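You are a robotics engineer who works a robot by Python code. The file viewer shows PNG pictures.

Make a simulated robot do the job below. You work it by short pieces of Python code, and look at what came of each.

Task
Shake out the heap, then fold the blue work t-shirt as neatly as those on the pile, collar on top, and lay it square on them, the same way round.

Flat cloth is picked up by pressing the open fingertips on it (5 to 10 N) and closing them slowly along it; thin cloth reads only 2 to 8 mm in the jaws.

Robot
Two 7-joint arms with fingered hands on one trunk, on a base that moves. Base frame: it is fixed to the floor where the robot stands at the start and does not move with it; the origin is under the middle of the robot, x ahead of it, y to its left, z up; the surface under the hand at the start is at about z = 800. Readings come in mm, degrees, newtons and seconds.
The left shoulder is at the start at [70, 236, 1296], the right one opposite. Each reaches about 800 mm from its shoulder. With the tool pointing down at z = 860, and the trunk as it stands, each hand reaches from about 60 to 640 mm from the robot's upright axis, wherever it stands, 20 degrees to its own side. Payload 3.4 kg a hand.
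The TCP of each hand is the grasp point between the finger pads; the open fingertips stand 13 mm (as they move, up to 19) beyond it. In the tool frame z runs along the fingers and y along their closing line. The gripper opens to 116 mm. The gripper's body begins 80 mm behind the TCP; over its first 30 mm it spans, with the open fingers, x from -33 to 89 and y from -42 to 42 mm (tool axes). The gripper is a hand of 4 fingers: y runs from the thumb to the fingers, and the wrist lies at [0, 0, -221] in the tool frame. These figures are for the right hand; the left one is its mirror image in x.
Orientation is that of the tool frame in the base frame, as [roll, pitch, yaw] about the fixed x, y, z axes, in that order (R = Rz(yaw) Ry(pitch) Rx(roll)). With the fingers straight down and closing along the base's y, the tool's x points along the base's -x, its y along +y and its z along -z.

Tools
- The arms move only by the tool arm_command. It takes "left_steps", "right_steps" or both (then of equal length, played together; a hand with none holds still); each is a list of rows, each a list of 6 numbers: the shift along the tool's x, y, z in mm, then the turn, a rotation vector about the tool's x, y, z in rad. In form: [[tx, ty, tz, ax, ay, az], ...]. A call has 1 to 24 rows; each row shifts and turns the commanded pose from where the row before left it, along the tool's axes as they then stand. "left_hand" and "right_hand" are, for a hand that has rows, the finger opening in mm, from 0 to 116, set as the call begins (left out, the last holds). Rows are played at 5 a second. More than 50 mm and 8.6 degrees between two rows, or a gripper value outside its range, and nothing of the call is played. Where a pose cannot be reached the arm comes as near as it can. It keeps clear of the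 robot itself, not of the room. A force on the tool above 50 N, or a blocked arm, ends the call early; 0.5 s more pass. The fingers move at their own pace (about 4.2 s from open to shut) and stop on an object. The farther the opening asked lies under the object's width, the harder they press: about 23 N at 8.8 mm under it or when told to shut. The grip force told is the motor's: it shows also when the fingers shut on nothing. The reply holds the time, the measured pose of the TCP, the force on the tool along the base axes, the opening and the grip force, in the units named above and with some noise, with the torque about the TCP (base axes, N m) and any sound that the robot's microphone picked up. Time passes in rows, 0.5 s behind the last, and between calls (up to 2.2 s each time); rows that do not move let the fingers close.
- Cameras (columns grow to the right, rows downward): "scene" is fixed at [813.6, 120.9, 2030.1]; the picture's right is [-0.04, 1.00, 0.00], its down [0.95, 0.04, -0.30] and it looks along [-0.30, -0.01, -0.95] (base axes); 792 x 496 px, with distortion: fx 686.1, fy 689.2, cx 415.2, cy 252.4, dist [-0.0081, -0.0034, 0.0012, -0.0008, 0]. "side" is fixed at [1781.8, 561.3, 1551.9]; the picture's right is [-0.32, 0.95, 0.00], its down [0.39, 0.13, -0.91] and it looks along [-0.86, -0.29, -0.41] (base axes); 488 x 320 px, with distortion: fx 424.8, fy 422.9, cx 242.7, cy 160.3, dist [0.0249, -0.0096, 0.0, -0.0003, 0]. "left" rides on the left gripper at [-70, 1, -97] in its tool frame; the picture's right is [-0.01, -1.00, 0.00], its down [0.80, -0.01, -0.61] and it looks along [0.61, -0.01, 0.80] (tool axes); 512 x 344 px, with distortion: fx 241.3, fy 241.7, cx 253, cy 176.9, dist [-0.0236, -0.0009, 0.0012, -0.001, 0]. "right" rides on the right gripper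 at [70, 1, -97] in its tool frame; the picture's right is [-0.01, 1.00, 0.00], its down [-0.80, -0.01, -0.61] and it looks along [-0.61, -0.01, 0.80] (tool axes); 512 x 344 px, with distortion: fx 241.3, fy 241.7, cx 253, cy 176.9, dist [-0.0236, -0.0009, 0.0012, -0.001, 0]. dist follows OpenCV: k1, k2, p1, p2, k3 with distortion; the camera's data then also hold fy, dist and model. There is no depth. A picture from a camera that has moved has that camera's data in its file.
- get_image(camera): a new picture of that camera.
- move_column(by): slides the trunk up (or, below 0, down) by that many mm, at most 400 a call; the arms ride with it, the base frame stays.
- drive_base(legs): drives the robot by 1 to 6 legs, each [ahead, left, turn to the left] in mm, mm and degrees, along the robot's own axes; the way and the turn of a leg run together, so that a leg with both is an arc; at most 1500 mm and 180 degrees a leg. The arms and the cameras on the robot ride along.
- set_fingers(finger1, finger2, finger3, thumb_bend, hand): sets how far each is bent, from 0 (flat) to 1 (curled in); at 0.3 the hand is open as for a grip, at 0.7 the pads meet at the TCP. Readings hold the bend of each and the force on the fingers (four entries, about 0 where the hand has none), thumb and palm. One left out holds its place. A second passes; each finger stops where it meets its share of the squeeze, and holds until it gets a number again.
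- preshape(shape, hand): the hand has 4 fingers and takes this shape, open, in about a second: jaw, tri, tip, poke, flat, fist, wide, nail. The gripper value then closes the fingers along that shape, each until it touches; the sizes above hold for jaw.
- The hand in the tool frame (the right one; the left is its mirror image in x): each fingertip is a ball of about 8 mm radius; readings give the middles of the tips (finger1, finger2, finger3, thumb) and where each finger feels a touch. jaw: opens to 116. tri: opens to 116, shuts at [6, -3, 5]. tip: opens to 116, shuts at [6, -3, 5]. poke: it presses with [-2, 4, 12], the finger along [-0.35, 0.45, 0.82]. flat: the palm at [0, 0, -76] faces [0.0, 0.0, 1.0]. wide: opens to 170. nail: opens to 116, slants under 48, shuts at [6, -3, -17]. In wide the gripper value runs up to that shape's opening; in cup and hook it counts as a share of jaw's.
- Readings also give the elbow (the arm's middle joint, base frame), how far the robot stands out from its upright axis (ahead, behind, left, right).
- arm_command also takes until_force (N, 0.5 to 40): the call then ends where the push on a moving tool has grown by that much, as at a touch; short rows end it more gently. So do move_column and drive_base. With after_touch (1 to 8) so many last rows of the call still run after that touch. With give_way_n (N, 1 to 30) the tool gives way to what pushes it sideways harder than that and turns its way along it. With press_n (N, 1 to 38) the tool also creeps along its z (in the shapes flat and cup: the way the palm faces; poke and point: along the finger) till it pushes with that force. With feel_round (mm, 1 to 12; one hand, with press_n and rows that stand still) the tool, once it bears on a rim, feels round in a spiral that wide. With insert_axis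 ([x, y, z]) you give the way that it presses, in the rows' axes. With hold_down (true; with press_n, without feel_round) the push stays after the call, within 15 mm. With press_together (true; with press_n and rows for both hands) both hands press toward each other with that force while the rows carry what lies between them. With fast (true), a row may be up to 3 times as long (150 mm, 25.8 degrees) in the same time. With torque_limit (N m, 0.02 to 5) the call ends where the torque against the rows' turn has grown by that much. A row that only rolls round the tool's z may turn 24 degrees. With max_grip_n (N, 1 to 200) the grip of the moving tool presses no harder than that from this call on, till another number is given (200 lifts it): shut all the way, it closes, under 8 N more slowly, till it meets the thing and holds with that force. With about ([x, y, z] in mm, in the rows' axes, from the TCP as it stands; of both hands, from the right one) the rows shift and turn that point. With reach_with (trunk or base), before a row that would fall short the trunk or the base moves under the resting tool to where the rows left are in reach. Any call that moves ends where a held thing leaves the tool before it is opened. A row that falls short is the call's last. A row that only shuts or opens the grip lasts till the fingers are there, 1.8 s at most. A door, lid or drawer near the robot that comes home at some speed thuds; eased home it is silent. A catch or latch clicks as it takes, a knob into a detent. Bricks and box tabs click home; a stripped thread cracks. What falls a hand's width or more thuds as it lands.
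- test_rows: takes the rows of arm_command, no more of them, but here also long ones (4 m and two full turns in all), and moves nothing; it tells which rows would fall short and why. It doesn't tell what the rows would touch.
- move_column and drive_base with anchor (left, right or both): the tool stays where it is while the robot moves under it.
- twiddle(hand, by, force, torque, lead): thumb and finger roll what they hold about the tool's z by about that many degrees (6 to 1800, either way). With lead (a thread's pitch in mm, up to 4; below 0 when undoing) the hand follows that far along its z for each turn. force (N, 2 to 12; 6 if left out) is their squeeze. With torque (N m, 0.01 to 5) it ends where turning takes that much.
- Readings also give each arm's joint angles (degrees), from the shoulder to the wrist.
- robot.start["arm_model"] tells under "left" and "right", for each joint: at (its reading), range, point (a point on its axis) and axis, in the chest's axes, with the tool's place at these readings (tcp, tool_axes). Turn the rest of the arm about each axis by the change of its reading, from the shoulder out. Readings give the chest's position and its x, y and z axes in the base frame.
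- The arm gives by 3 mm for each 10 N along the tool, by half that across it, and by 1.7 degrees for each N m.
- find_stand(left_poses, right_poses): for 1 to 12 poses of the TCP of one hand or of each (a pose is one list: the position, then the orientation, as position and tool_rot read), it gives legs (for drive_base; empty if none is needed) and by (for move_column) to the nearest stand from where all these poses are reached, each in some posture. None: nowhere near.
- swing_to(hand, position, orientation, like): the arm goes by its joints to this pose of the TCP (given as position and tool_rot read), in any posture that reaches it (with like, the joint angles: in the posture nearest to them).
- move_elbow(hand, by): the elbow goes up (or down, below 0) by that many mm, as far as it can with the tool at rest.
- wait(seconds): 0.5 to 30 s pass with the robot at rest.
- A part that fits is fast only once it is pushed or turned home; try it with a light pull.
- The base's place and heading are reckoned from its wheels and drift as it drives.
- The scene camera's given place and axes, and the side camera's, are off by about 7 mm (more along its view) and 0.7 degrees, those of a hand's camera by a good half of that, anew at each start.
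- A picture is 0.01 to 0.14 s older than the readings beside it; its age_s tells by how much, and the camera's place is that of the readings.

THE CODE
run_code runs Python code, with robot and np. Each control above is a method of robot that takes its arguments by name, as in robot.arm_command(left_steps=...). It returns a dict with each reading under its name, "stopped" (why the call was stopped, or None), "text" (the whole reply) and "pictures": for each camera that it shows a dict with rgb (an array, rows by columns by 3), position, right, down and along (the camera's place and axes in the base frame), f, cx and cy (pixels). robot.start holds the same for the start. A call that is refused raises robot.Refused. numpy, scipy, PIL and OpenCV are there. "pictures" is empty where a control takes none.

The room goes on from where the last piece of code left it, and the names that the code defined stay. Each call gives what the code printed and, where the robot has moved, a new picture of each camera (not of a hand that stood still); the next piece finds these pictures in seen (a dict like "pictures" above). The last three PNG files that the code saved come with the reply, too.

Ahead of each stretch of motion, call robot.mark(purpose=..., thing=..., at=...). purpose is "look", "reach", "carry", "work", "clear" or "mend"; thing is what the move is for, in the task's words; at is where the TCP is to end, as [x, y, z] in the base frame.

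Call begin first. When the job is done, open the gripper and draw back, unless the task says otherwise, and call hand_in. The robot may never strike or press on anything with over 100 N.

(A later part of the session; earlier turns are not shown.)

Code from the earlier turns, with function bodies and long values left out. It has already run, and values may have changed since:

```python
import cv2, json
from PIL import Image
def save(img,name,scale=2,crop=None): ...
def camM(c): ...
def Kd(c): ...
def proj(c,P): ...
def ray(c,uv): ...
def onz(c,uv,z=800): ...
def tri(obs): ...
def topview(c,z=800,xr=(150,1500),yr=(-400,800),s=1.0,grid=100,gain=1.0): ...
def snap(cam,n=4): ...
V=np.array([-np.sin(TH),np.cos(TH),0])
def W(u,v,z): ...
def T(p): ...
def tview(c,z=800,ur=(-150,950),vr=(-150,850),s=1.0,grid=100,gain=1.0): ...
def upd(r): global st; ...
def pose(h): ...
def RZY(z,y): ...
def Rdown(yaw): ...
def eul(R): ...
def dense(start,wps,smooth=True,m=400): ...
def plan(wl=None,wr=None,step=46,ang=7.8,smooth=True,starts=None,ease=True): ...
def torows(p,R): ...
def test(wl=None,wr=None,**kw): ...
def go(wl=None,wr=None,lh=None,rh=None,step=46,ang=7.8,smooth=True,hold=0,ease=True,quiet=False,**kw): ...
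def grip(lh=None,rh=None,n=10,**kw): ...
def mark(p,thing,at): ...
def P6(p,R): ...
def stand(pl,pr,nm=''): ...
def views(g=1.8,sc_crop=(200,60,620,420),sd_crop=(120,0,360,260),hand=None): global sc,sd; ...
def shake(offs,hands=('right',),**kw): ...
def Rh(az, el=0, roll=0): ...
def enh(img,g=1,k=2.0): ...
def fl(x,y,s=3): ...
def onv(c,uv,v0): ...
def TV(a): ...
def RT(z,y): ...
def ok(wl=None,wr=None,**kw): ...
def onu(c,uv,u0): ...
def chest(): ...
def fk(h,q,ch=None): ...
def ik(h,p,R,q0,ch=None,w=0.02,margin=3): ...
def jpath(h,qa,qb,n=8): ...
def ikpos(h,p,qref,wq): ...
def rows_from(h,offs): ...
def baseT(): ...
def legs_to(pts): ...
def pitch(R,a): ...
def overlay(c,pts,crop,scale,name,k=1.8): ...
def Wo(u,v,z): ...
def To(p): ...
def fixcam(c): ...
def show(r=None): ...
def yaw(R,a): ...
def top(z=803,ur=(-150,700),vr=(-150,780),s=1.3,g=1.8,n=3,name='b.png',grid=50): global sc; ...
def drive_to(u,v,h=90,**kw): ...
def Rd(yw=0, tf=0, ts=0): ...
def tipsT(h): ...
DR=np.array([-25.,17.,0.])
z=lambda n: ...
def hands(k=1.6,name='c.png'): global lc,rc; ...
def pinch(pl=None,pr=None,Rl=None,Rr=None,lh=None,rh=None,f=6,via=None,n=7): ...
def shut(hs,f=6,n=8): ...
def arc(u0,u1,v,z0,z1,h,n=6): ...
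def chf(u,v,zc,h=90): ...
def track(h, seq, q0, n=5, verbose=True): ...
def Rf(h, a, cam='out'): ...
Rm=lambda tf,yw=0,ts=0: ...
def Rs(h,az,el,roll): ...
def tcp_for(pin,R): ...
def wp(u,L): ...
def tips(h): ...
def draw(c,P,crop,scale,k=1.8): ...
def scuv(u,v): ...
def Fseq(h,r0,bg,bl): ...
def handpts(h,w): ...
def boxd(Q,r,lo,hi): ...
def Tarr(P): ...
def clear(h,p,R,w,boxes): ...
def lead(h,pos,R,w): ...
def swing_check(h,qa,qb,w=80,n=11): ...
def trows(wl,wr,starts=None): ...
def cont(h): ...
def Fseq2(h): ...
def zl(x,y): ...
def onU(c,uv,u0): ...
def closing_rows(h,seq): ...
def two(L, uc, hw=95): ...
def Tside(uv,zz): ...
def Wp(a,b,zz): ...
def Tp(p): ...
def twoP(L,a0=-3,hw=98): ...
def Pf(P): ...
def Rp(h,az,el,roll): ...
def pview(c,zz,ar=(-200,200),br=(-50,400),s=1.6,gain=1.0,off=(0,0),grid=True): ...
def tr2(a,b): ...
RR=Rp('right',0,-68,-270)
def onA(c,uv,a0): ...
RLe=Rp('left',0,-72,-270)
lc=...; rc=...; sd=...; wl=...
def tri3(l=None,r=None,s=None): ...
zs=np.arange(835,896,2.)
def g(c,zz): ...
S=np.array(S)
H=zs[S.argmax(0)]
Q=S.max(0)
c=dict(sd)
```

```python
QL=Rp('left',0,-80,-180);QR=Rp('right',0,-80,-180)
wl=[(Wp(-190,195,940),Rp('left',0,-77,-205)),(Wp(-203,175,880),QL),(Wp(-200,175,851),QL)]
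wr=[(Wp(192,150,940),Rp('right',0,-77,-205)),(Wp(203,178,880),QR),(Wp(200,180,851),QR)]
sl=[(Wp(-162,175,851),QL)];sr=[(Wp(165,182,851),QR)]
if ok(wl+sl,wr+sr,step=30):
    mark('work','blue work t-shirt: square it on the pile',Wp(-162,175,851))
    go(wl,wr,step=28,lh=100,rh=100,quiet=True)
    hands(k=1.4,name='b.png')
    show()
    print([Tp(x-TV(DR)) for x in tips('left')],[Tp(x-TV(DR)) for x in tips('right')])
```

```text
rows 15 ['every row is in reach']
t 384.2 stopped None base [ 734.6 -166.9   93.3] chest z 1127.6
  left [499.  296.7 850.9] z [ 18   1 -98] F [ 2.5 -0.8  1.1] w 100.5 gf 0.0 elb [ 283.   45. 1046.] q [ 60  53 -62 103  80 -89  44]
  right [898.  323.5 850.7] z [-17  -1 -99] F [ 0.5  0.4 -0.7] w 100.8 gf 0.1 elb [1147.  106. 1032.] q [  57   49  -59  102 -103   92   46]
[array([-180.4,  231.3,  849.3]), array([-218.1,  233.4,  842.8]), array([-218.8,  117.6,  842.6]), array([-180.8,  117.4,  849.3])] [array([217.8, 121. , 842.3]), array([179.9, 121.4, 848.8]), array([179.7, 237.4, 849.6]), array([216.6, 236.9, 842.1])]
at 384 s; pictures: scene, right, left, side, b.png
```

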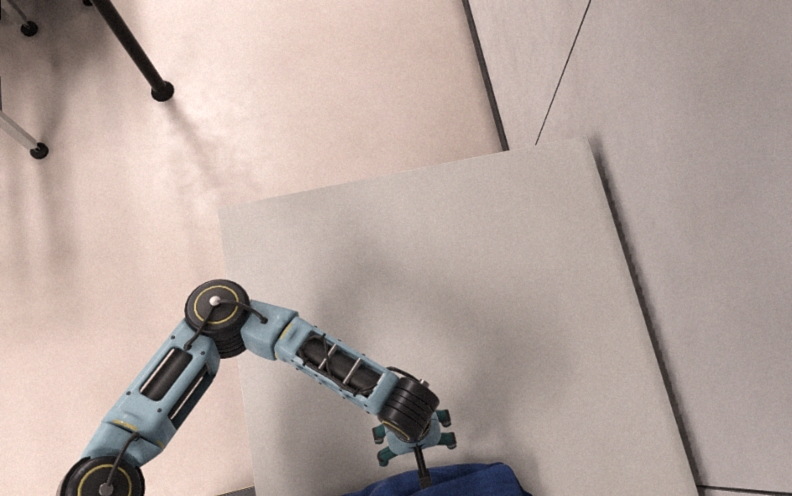

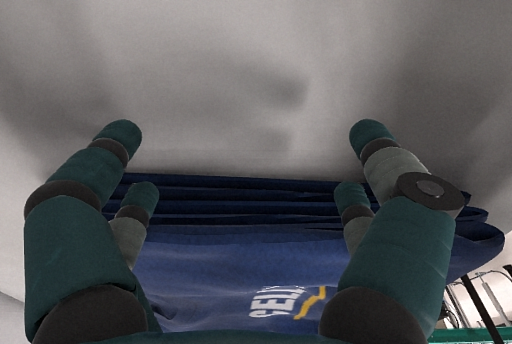

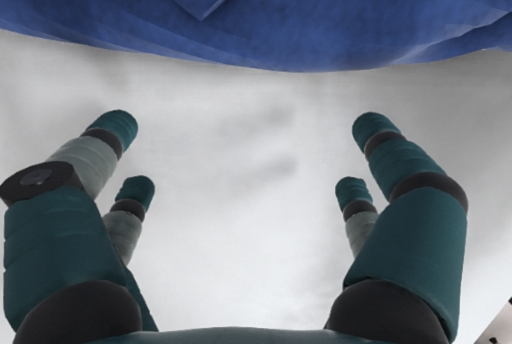

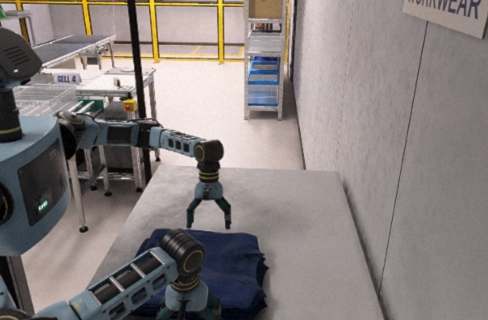

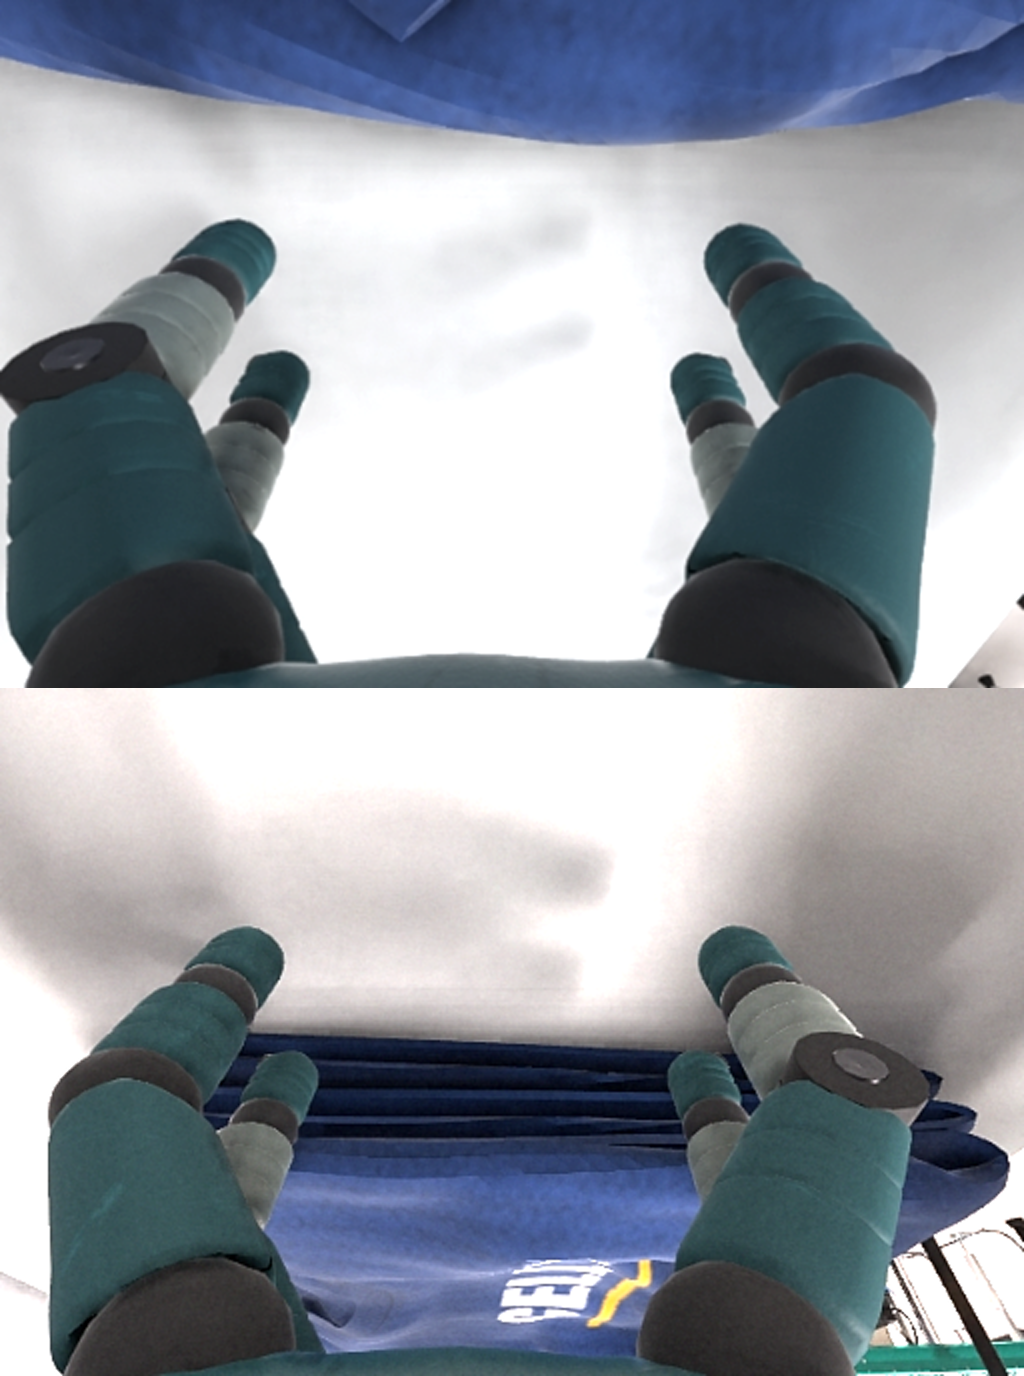

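```python
print('L',[Pf(onz(lc,np.array([uv],float),842)[0]) for uv in ((0,30),(130,52),(256,69),(320,72),(400,65),(490,49))])
for row in (175,188,202,215,226,235):
    print(row,[onA(rc,(256,row),a0) for a0 in (140,148,156)])
sl=[(Wp(-161,164,849),QL)];sr=[(Wp(165,182,849),QR)]
if ok(sl,sr,step=10):
    go(sl,sr,step=10,hold=1)
    hands(k=1.4,name='b.png')
```

```text
L [array([-138.3,  283. ,  842. ]), array([-147.6,  228.7,  842. ]), array([-154.3,  174.1,  842. ]), array([-155.2,  145.3,  842. ]), array([-151.7,  109.7,  842. ]), array([-144.1,   70.6,  842. ])]
175 [array([140., 176., 798.]), array([148., 176., 806.]), array([156., 177., 813.])]
188 [array([140., 176., 812.]), array([148., 177., 819.]), array([156., 177., 826.])]
202 [array([140., 177., 826.]), array([148., 177., 832.]), array([156., 177., 838.])]
215 [array([140., 177., 837.]), array([148., 177., 842.]), array([156., 177., 848.])]
226 [array([140., 177., 846.]), array([148., 177., 851.]), array([156., 177., 856.])]
235 [array([140., 177., 853.]), array([148., 177., 857.]), array([156., 177., 862.])]
rows 6 ['every row is in reach']
t 386.2 stopped None base [ 734.6 -166.9   93.3] chest z 1127.6
  left [538.7 287.4 849.1] z [ 18   1 -98] F [ 1.8 -1.   1. ] w 100.5 gf 0.0 elb [ 296.   58. 1038.] q [ 60  49 -63 106  78 -90  51]
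  right [863.  324.9 849.1] z [-17  -1 -99] F [ 0.4  0.1 -0.7] w 100.8 gf 0.0 elb [1124.  122. 1026.] q [  58   43  -60  100 -105   93   50]
at 386 s; pictures: scene, right, left, side, b.png
```

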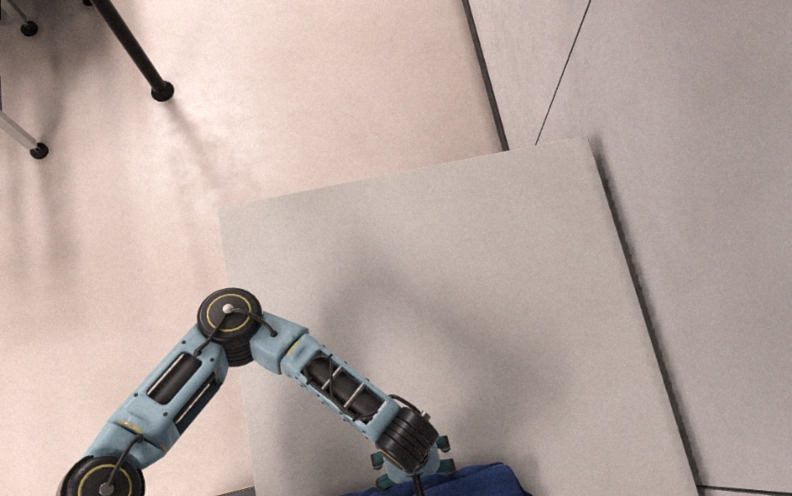

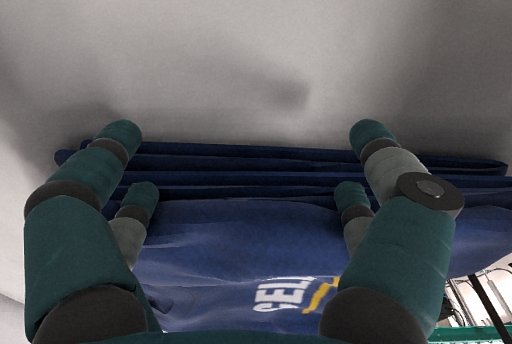

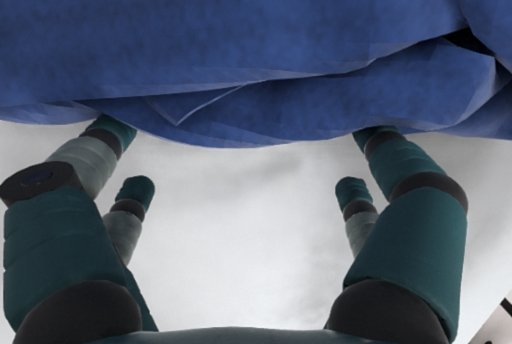

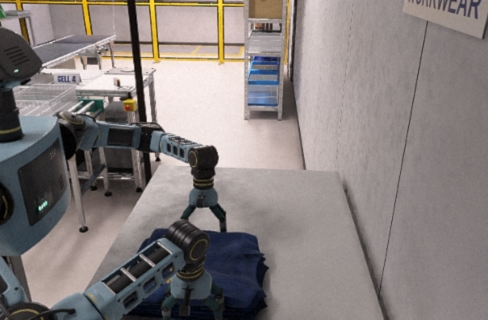

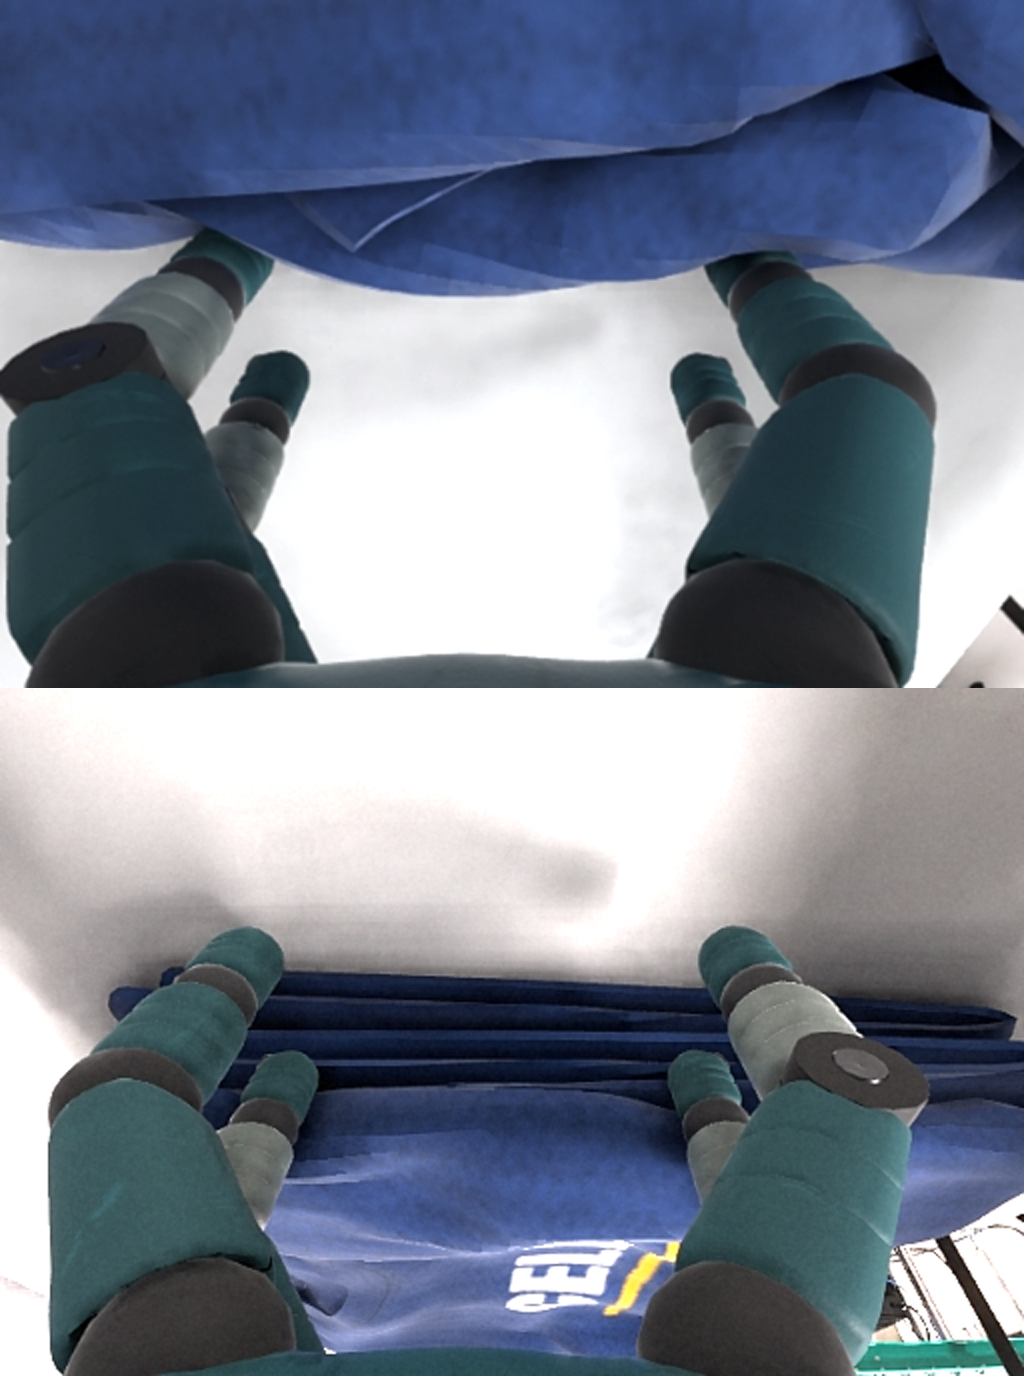

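```python
wl=[(Wp(-205,164,851),QL),(Wp(-255,150,910),QL),(Wp(-290,120,1000),Rp('left',0,-72,-180))]
wr=[(Wp(208,182,851),QR),(Wp(245,178,925),QR),(Wp(262,172,1050),Rp('right',0,-72,-180))]
if ok(wl,wr,step=30):
    mark('clear','blue work t-shirt: hands clear of the pile',Wp(-290,120,1000))
    go(wl,wr,step=30,lh=116,rh=116)
    rc=fixcam(snap('right',6));sd=snap('side',5);sc=snap('scene',5)
    Image.fromarray(np.hstack([pview(sc,850,gain=2.4,off=(0,-8)),pview(rc,852,gain=2.1)])).save('b.png')
    save(enh(rc['rgb'],1,1.9),'c.png',2.5)
    save(enh(sd['rgb'],1,1.8),'a.png',7,(100,190,290,320))
```

```text
rows 10 ['every row is in reach']
t 388.9 stopped None base [ 734.6 -166.9   93.3] chest z 1127.8
  left [ 413.5  235.7 1000. ] z [ 31   3 -95] F [ 2.8 -0.3  1.4] w 115.9 gf 0.1 elb [ 232.  -37. 1111.] q [ 67  76 -49 111 106 -98  36]
  right [ 961.2  320.  1050.1] z [-31  -2 -95] F [ 0.7  0.3 -0.6] w 115.7 gf 0.0 elb [1177.   98. 1115.] q [ 80  58 -52  97 -78 108  42]
at 389 s; pictures: scene, right, left, side, b.png, c.png, a.png
```

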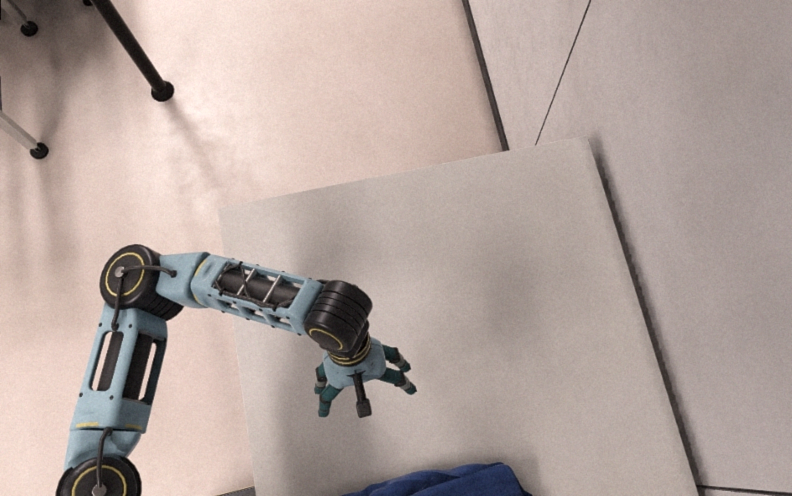

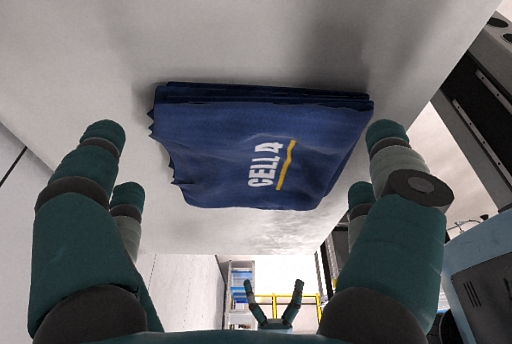

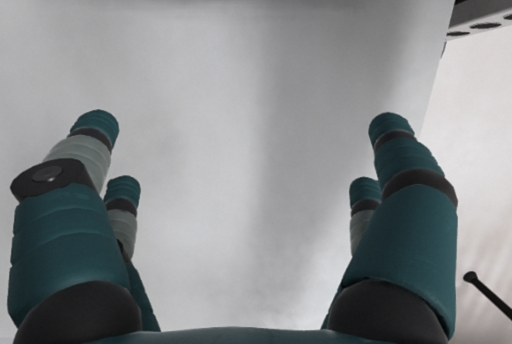

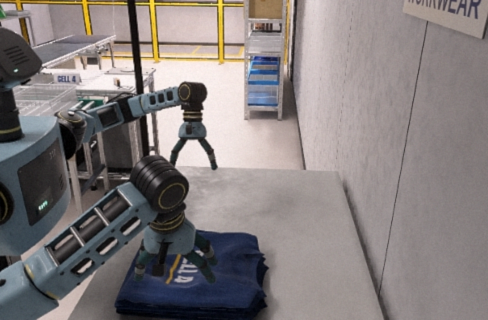

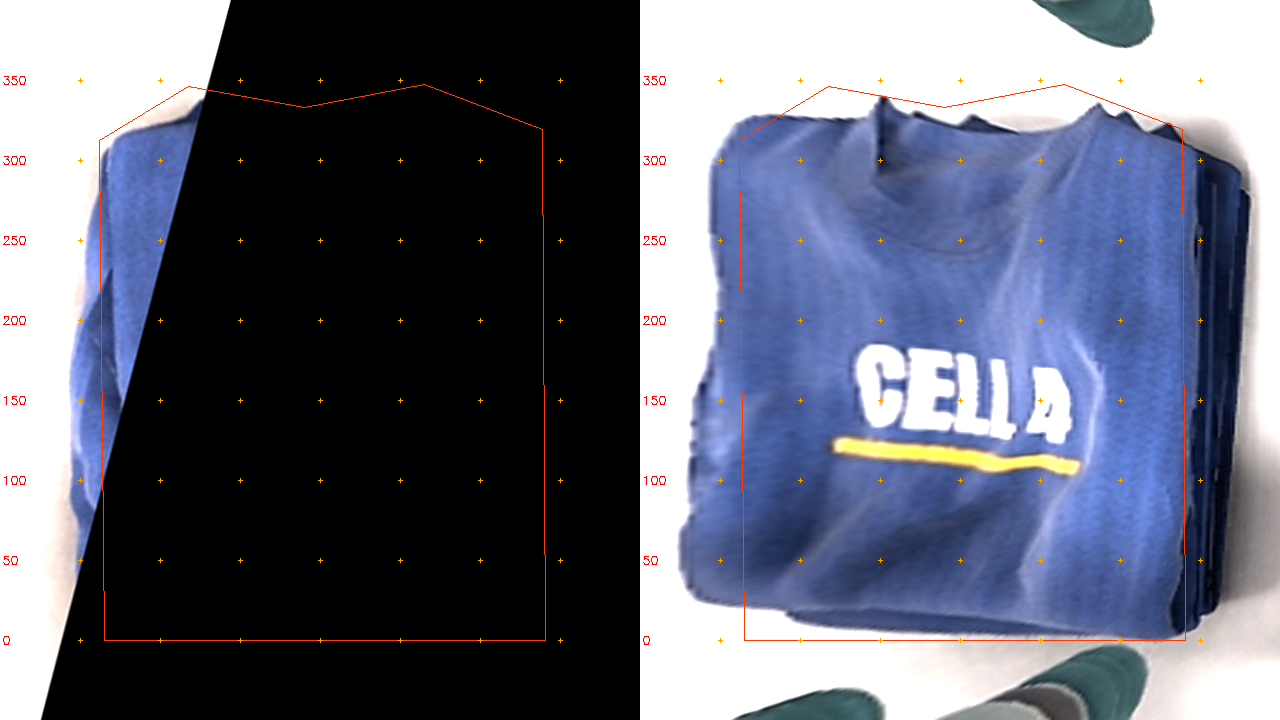

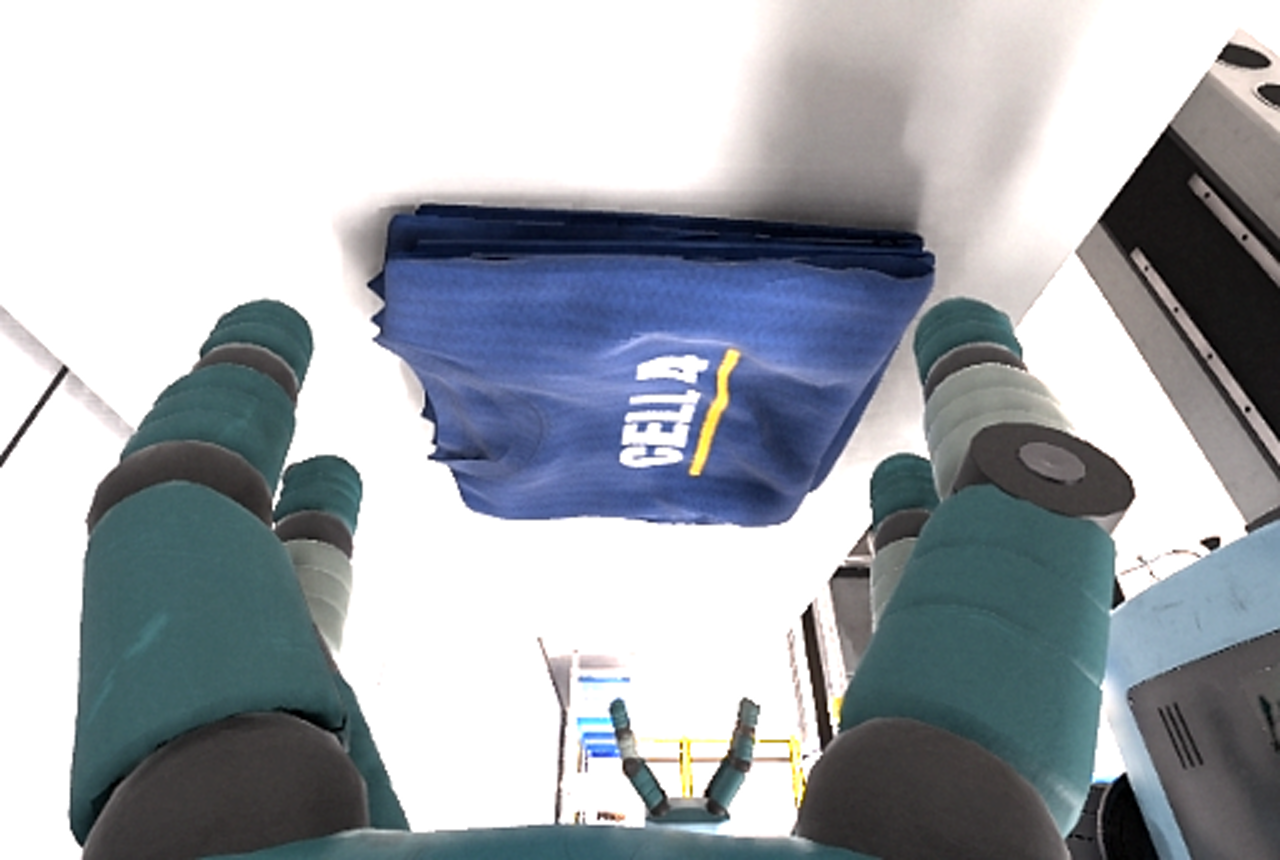

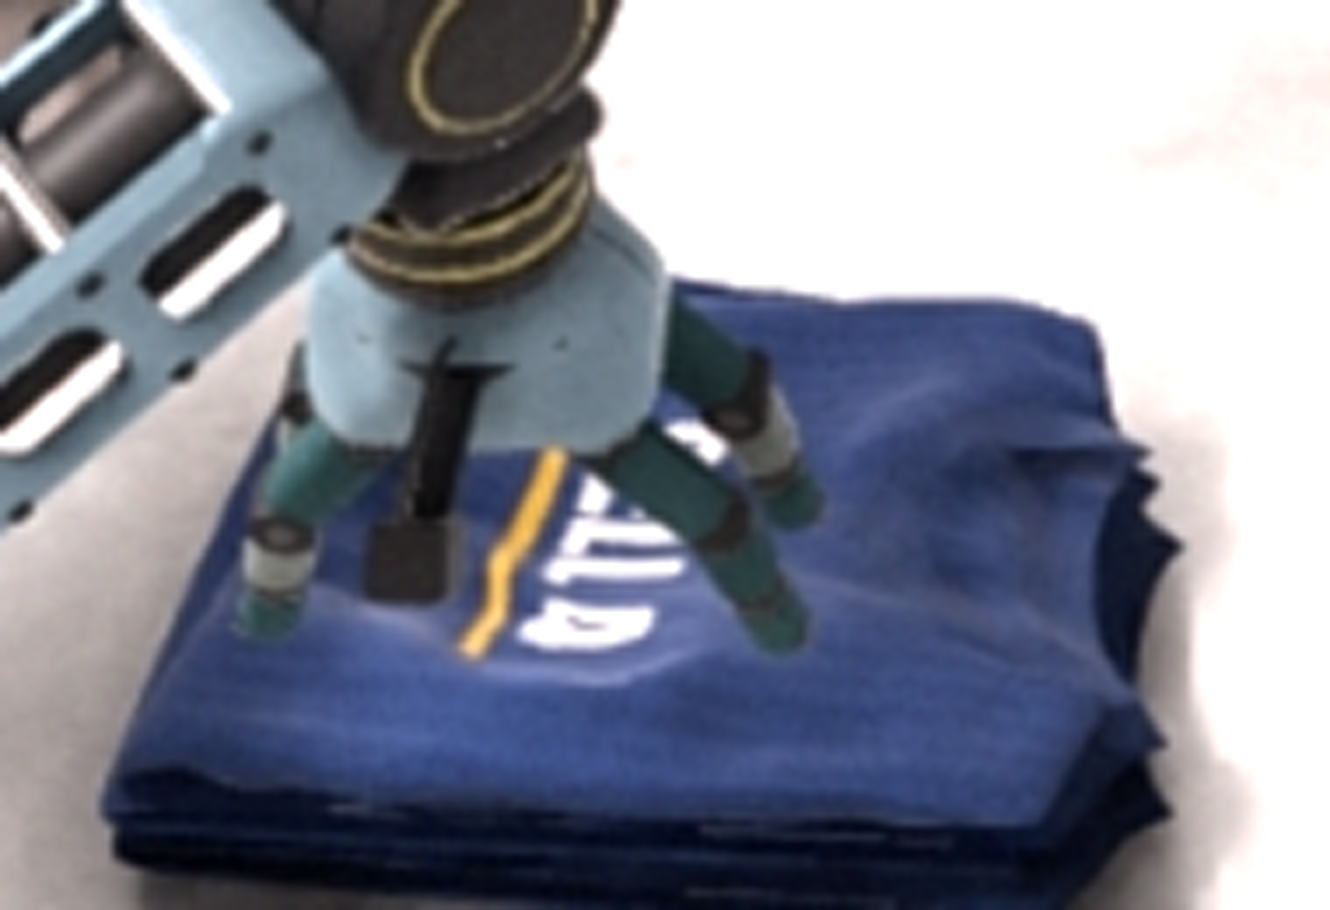

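Request:
hand_in()

```text
Handed in.
```

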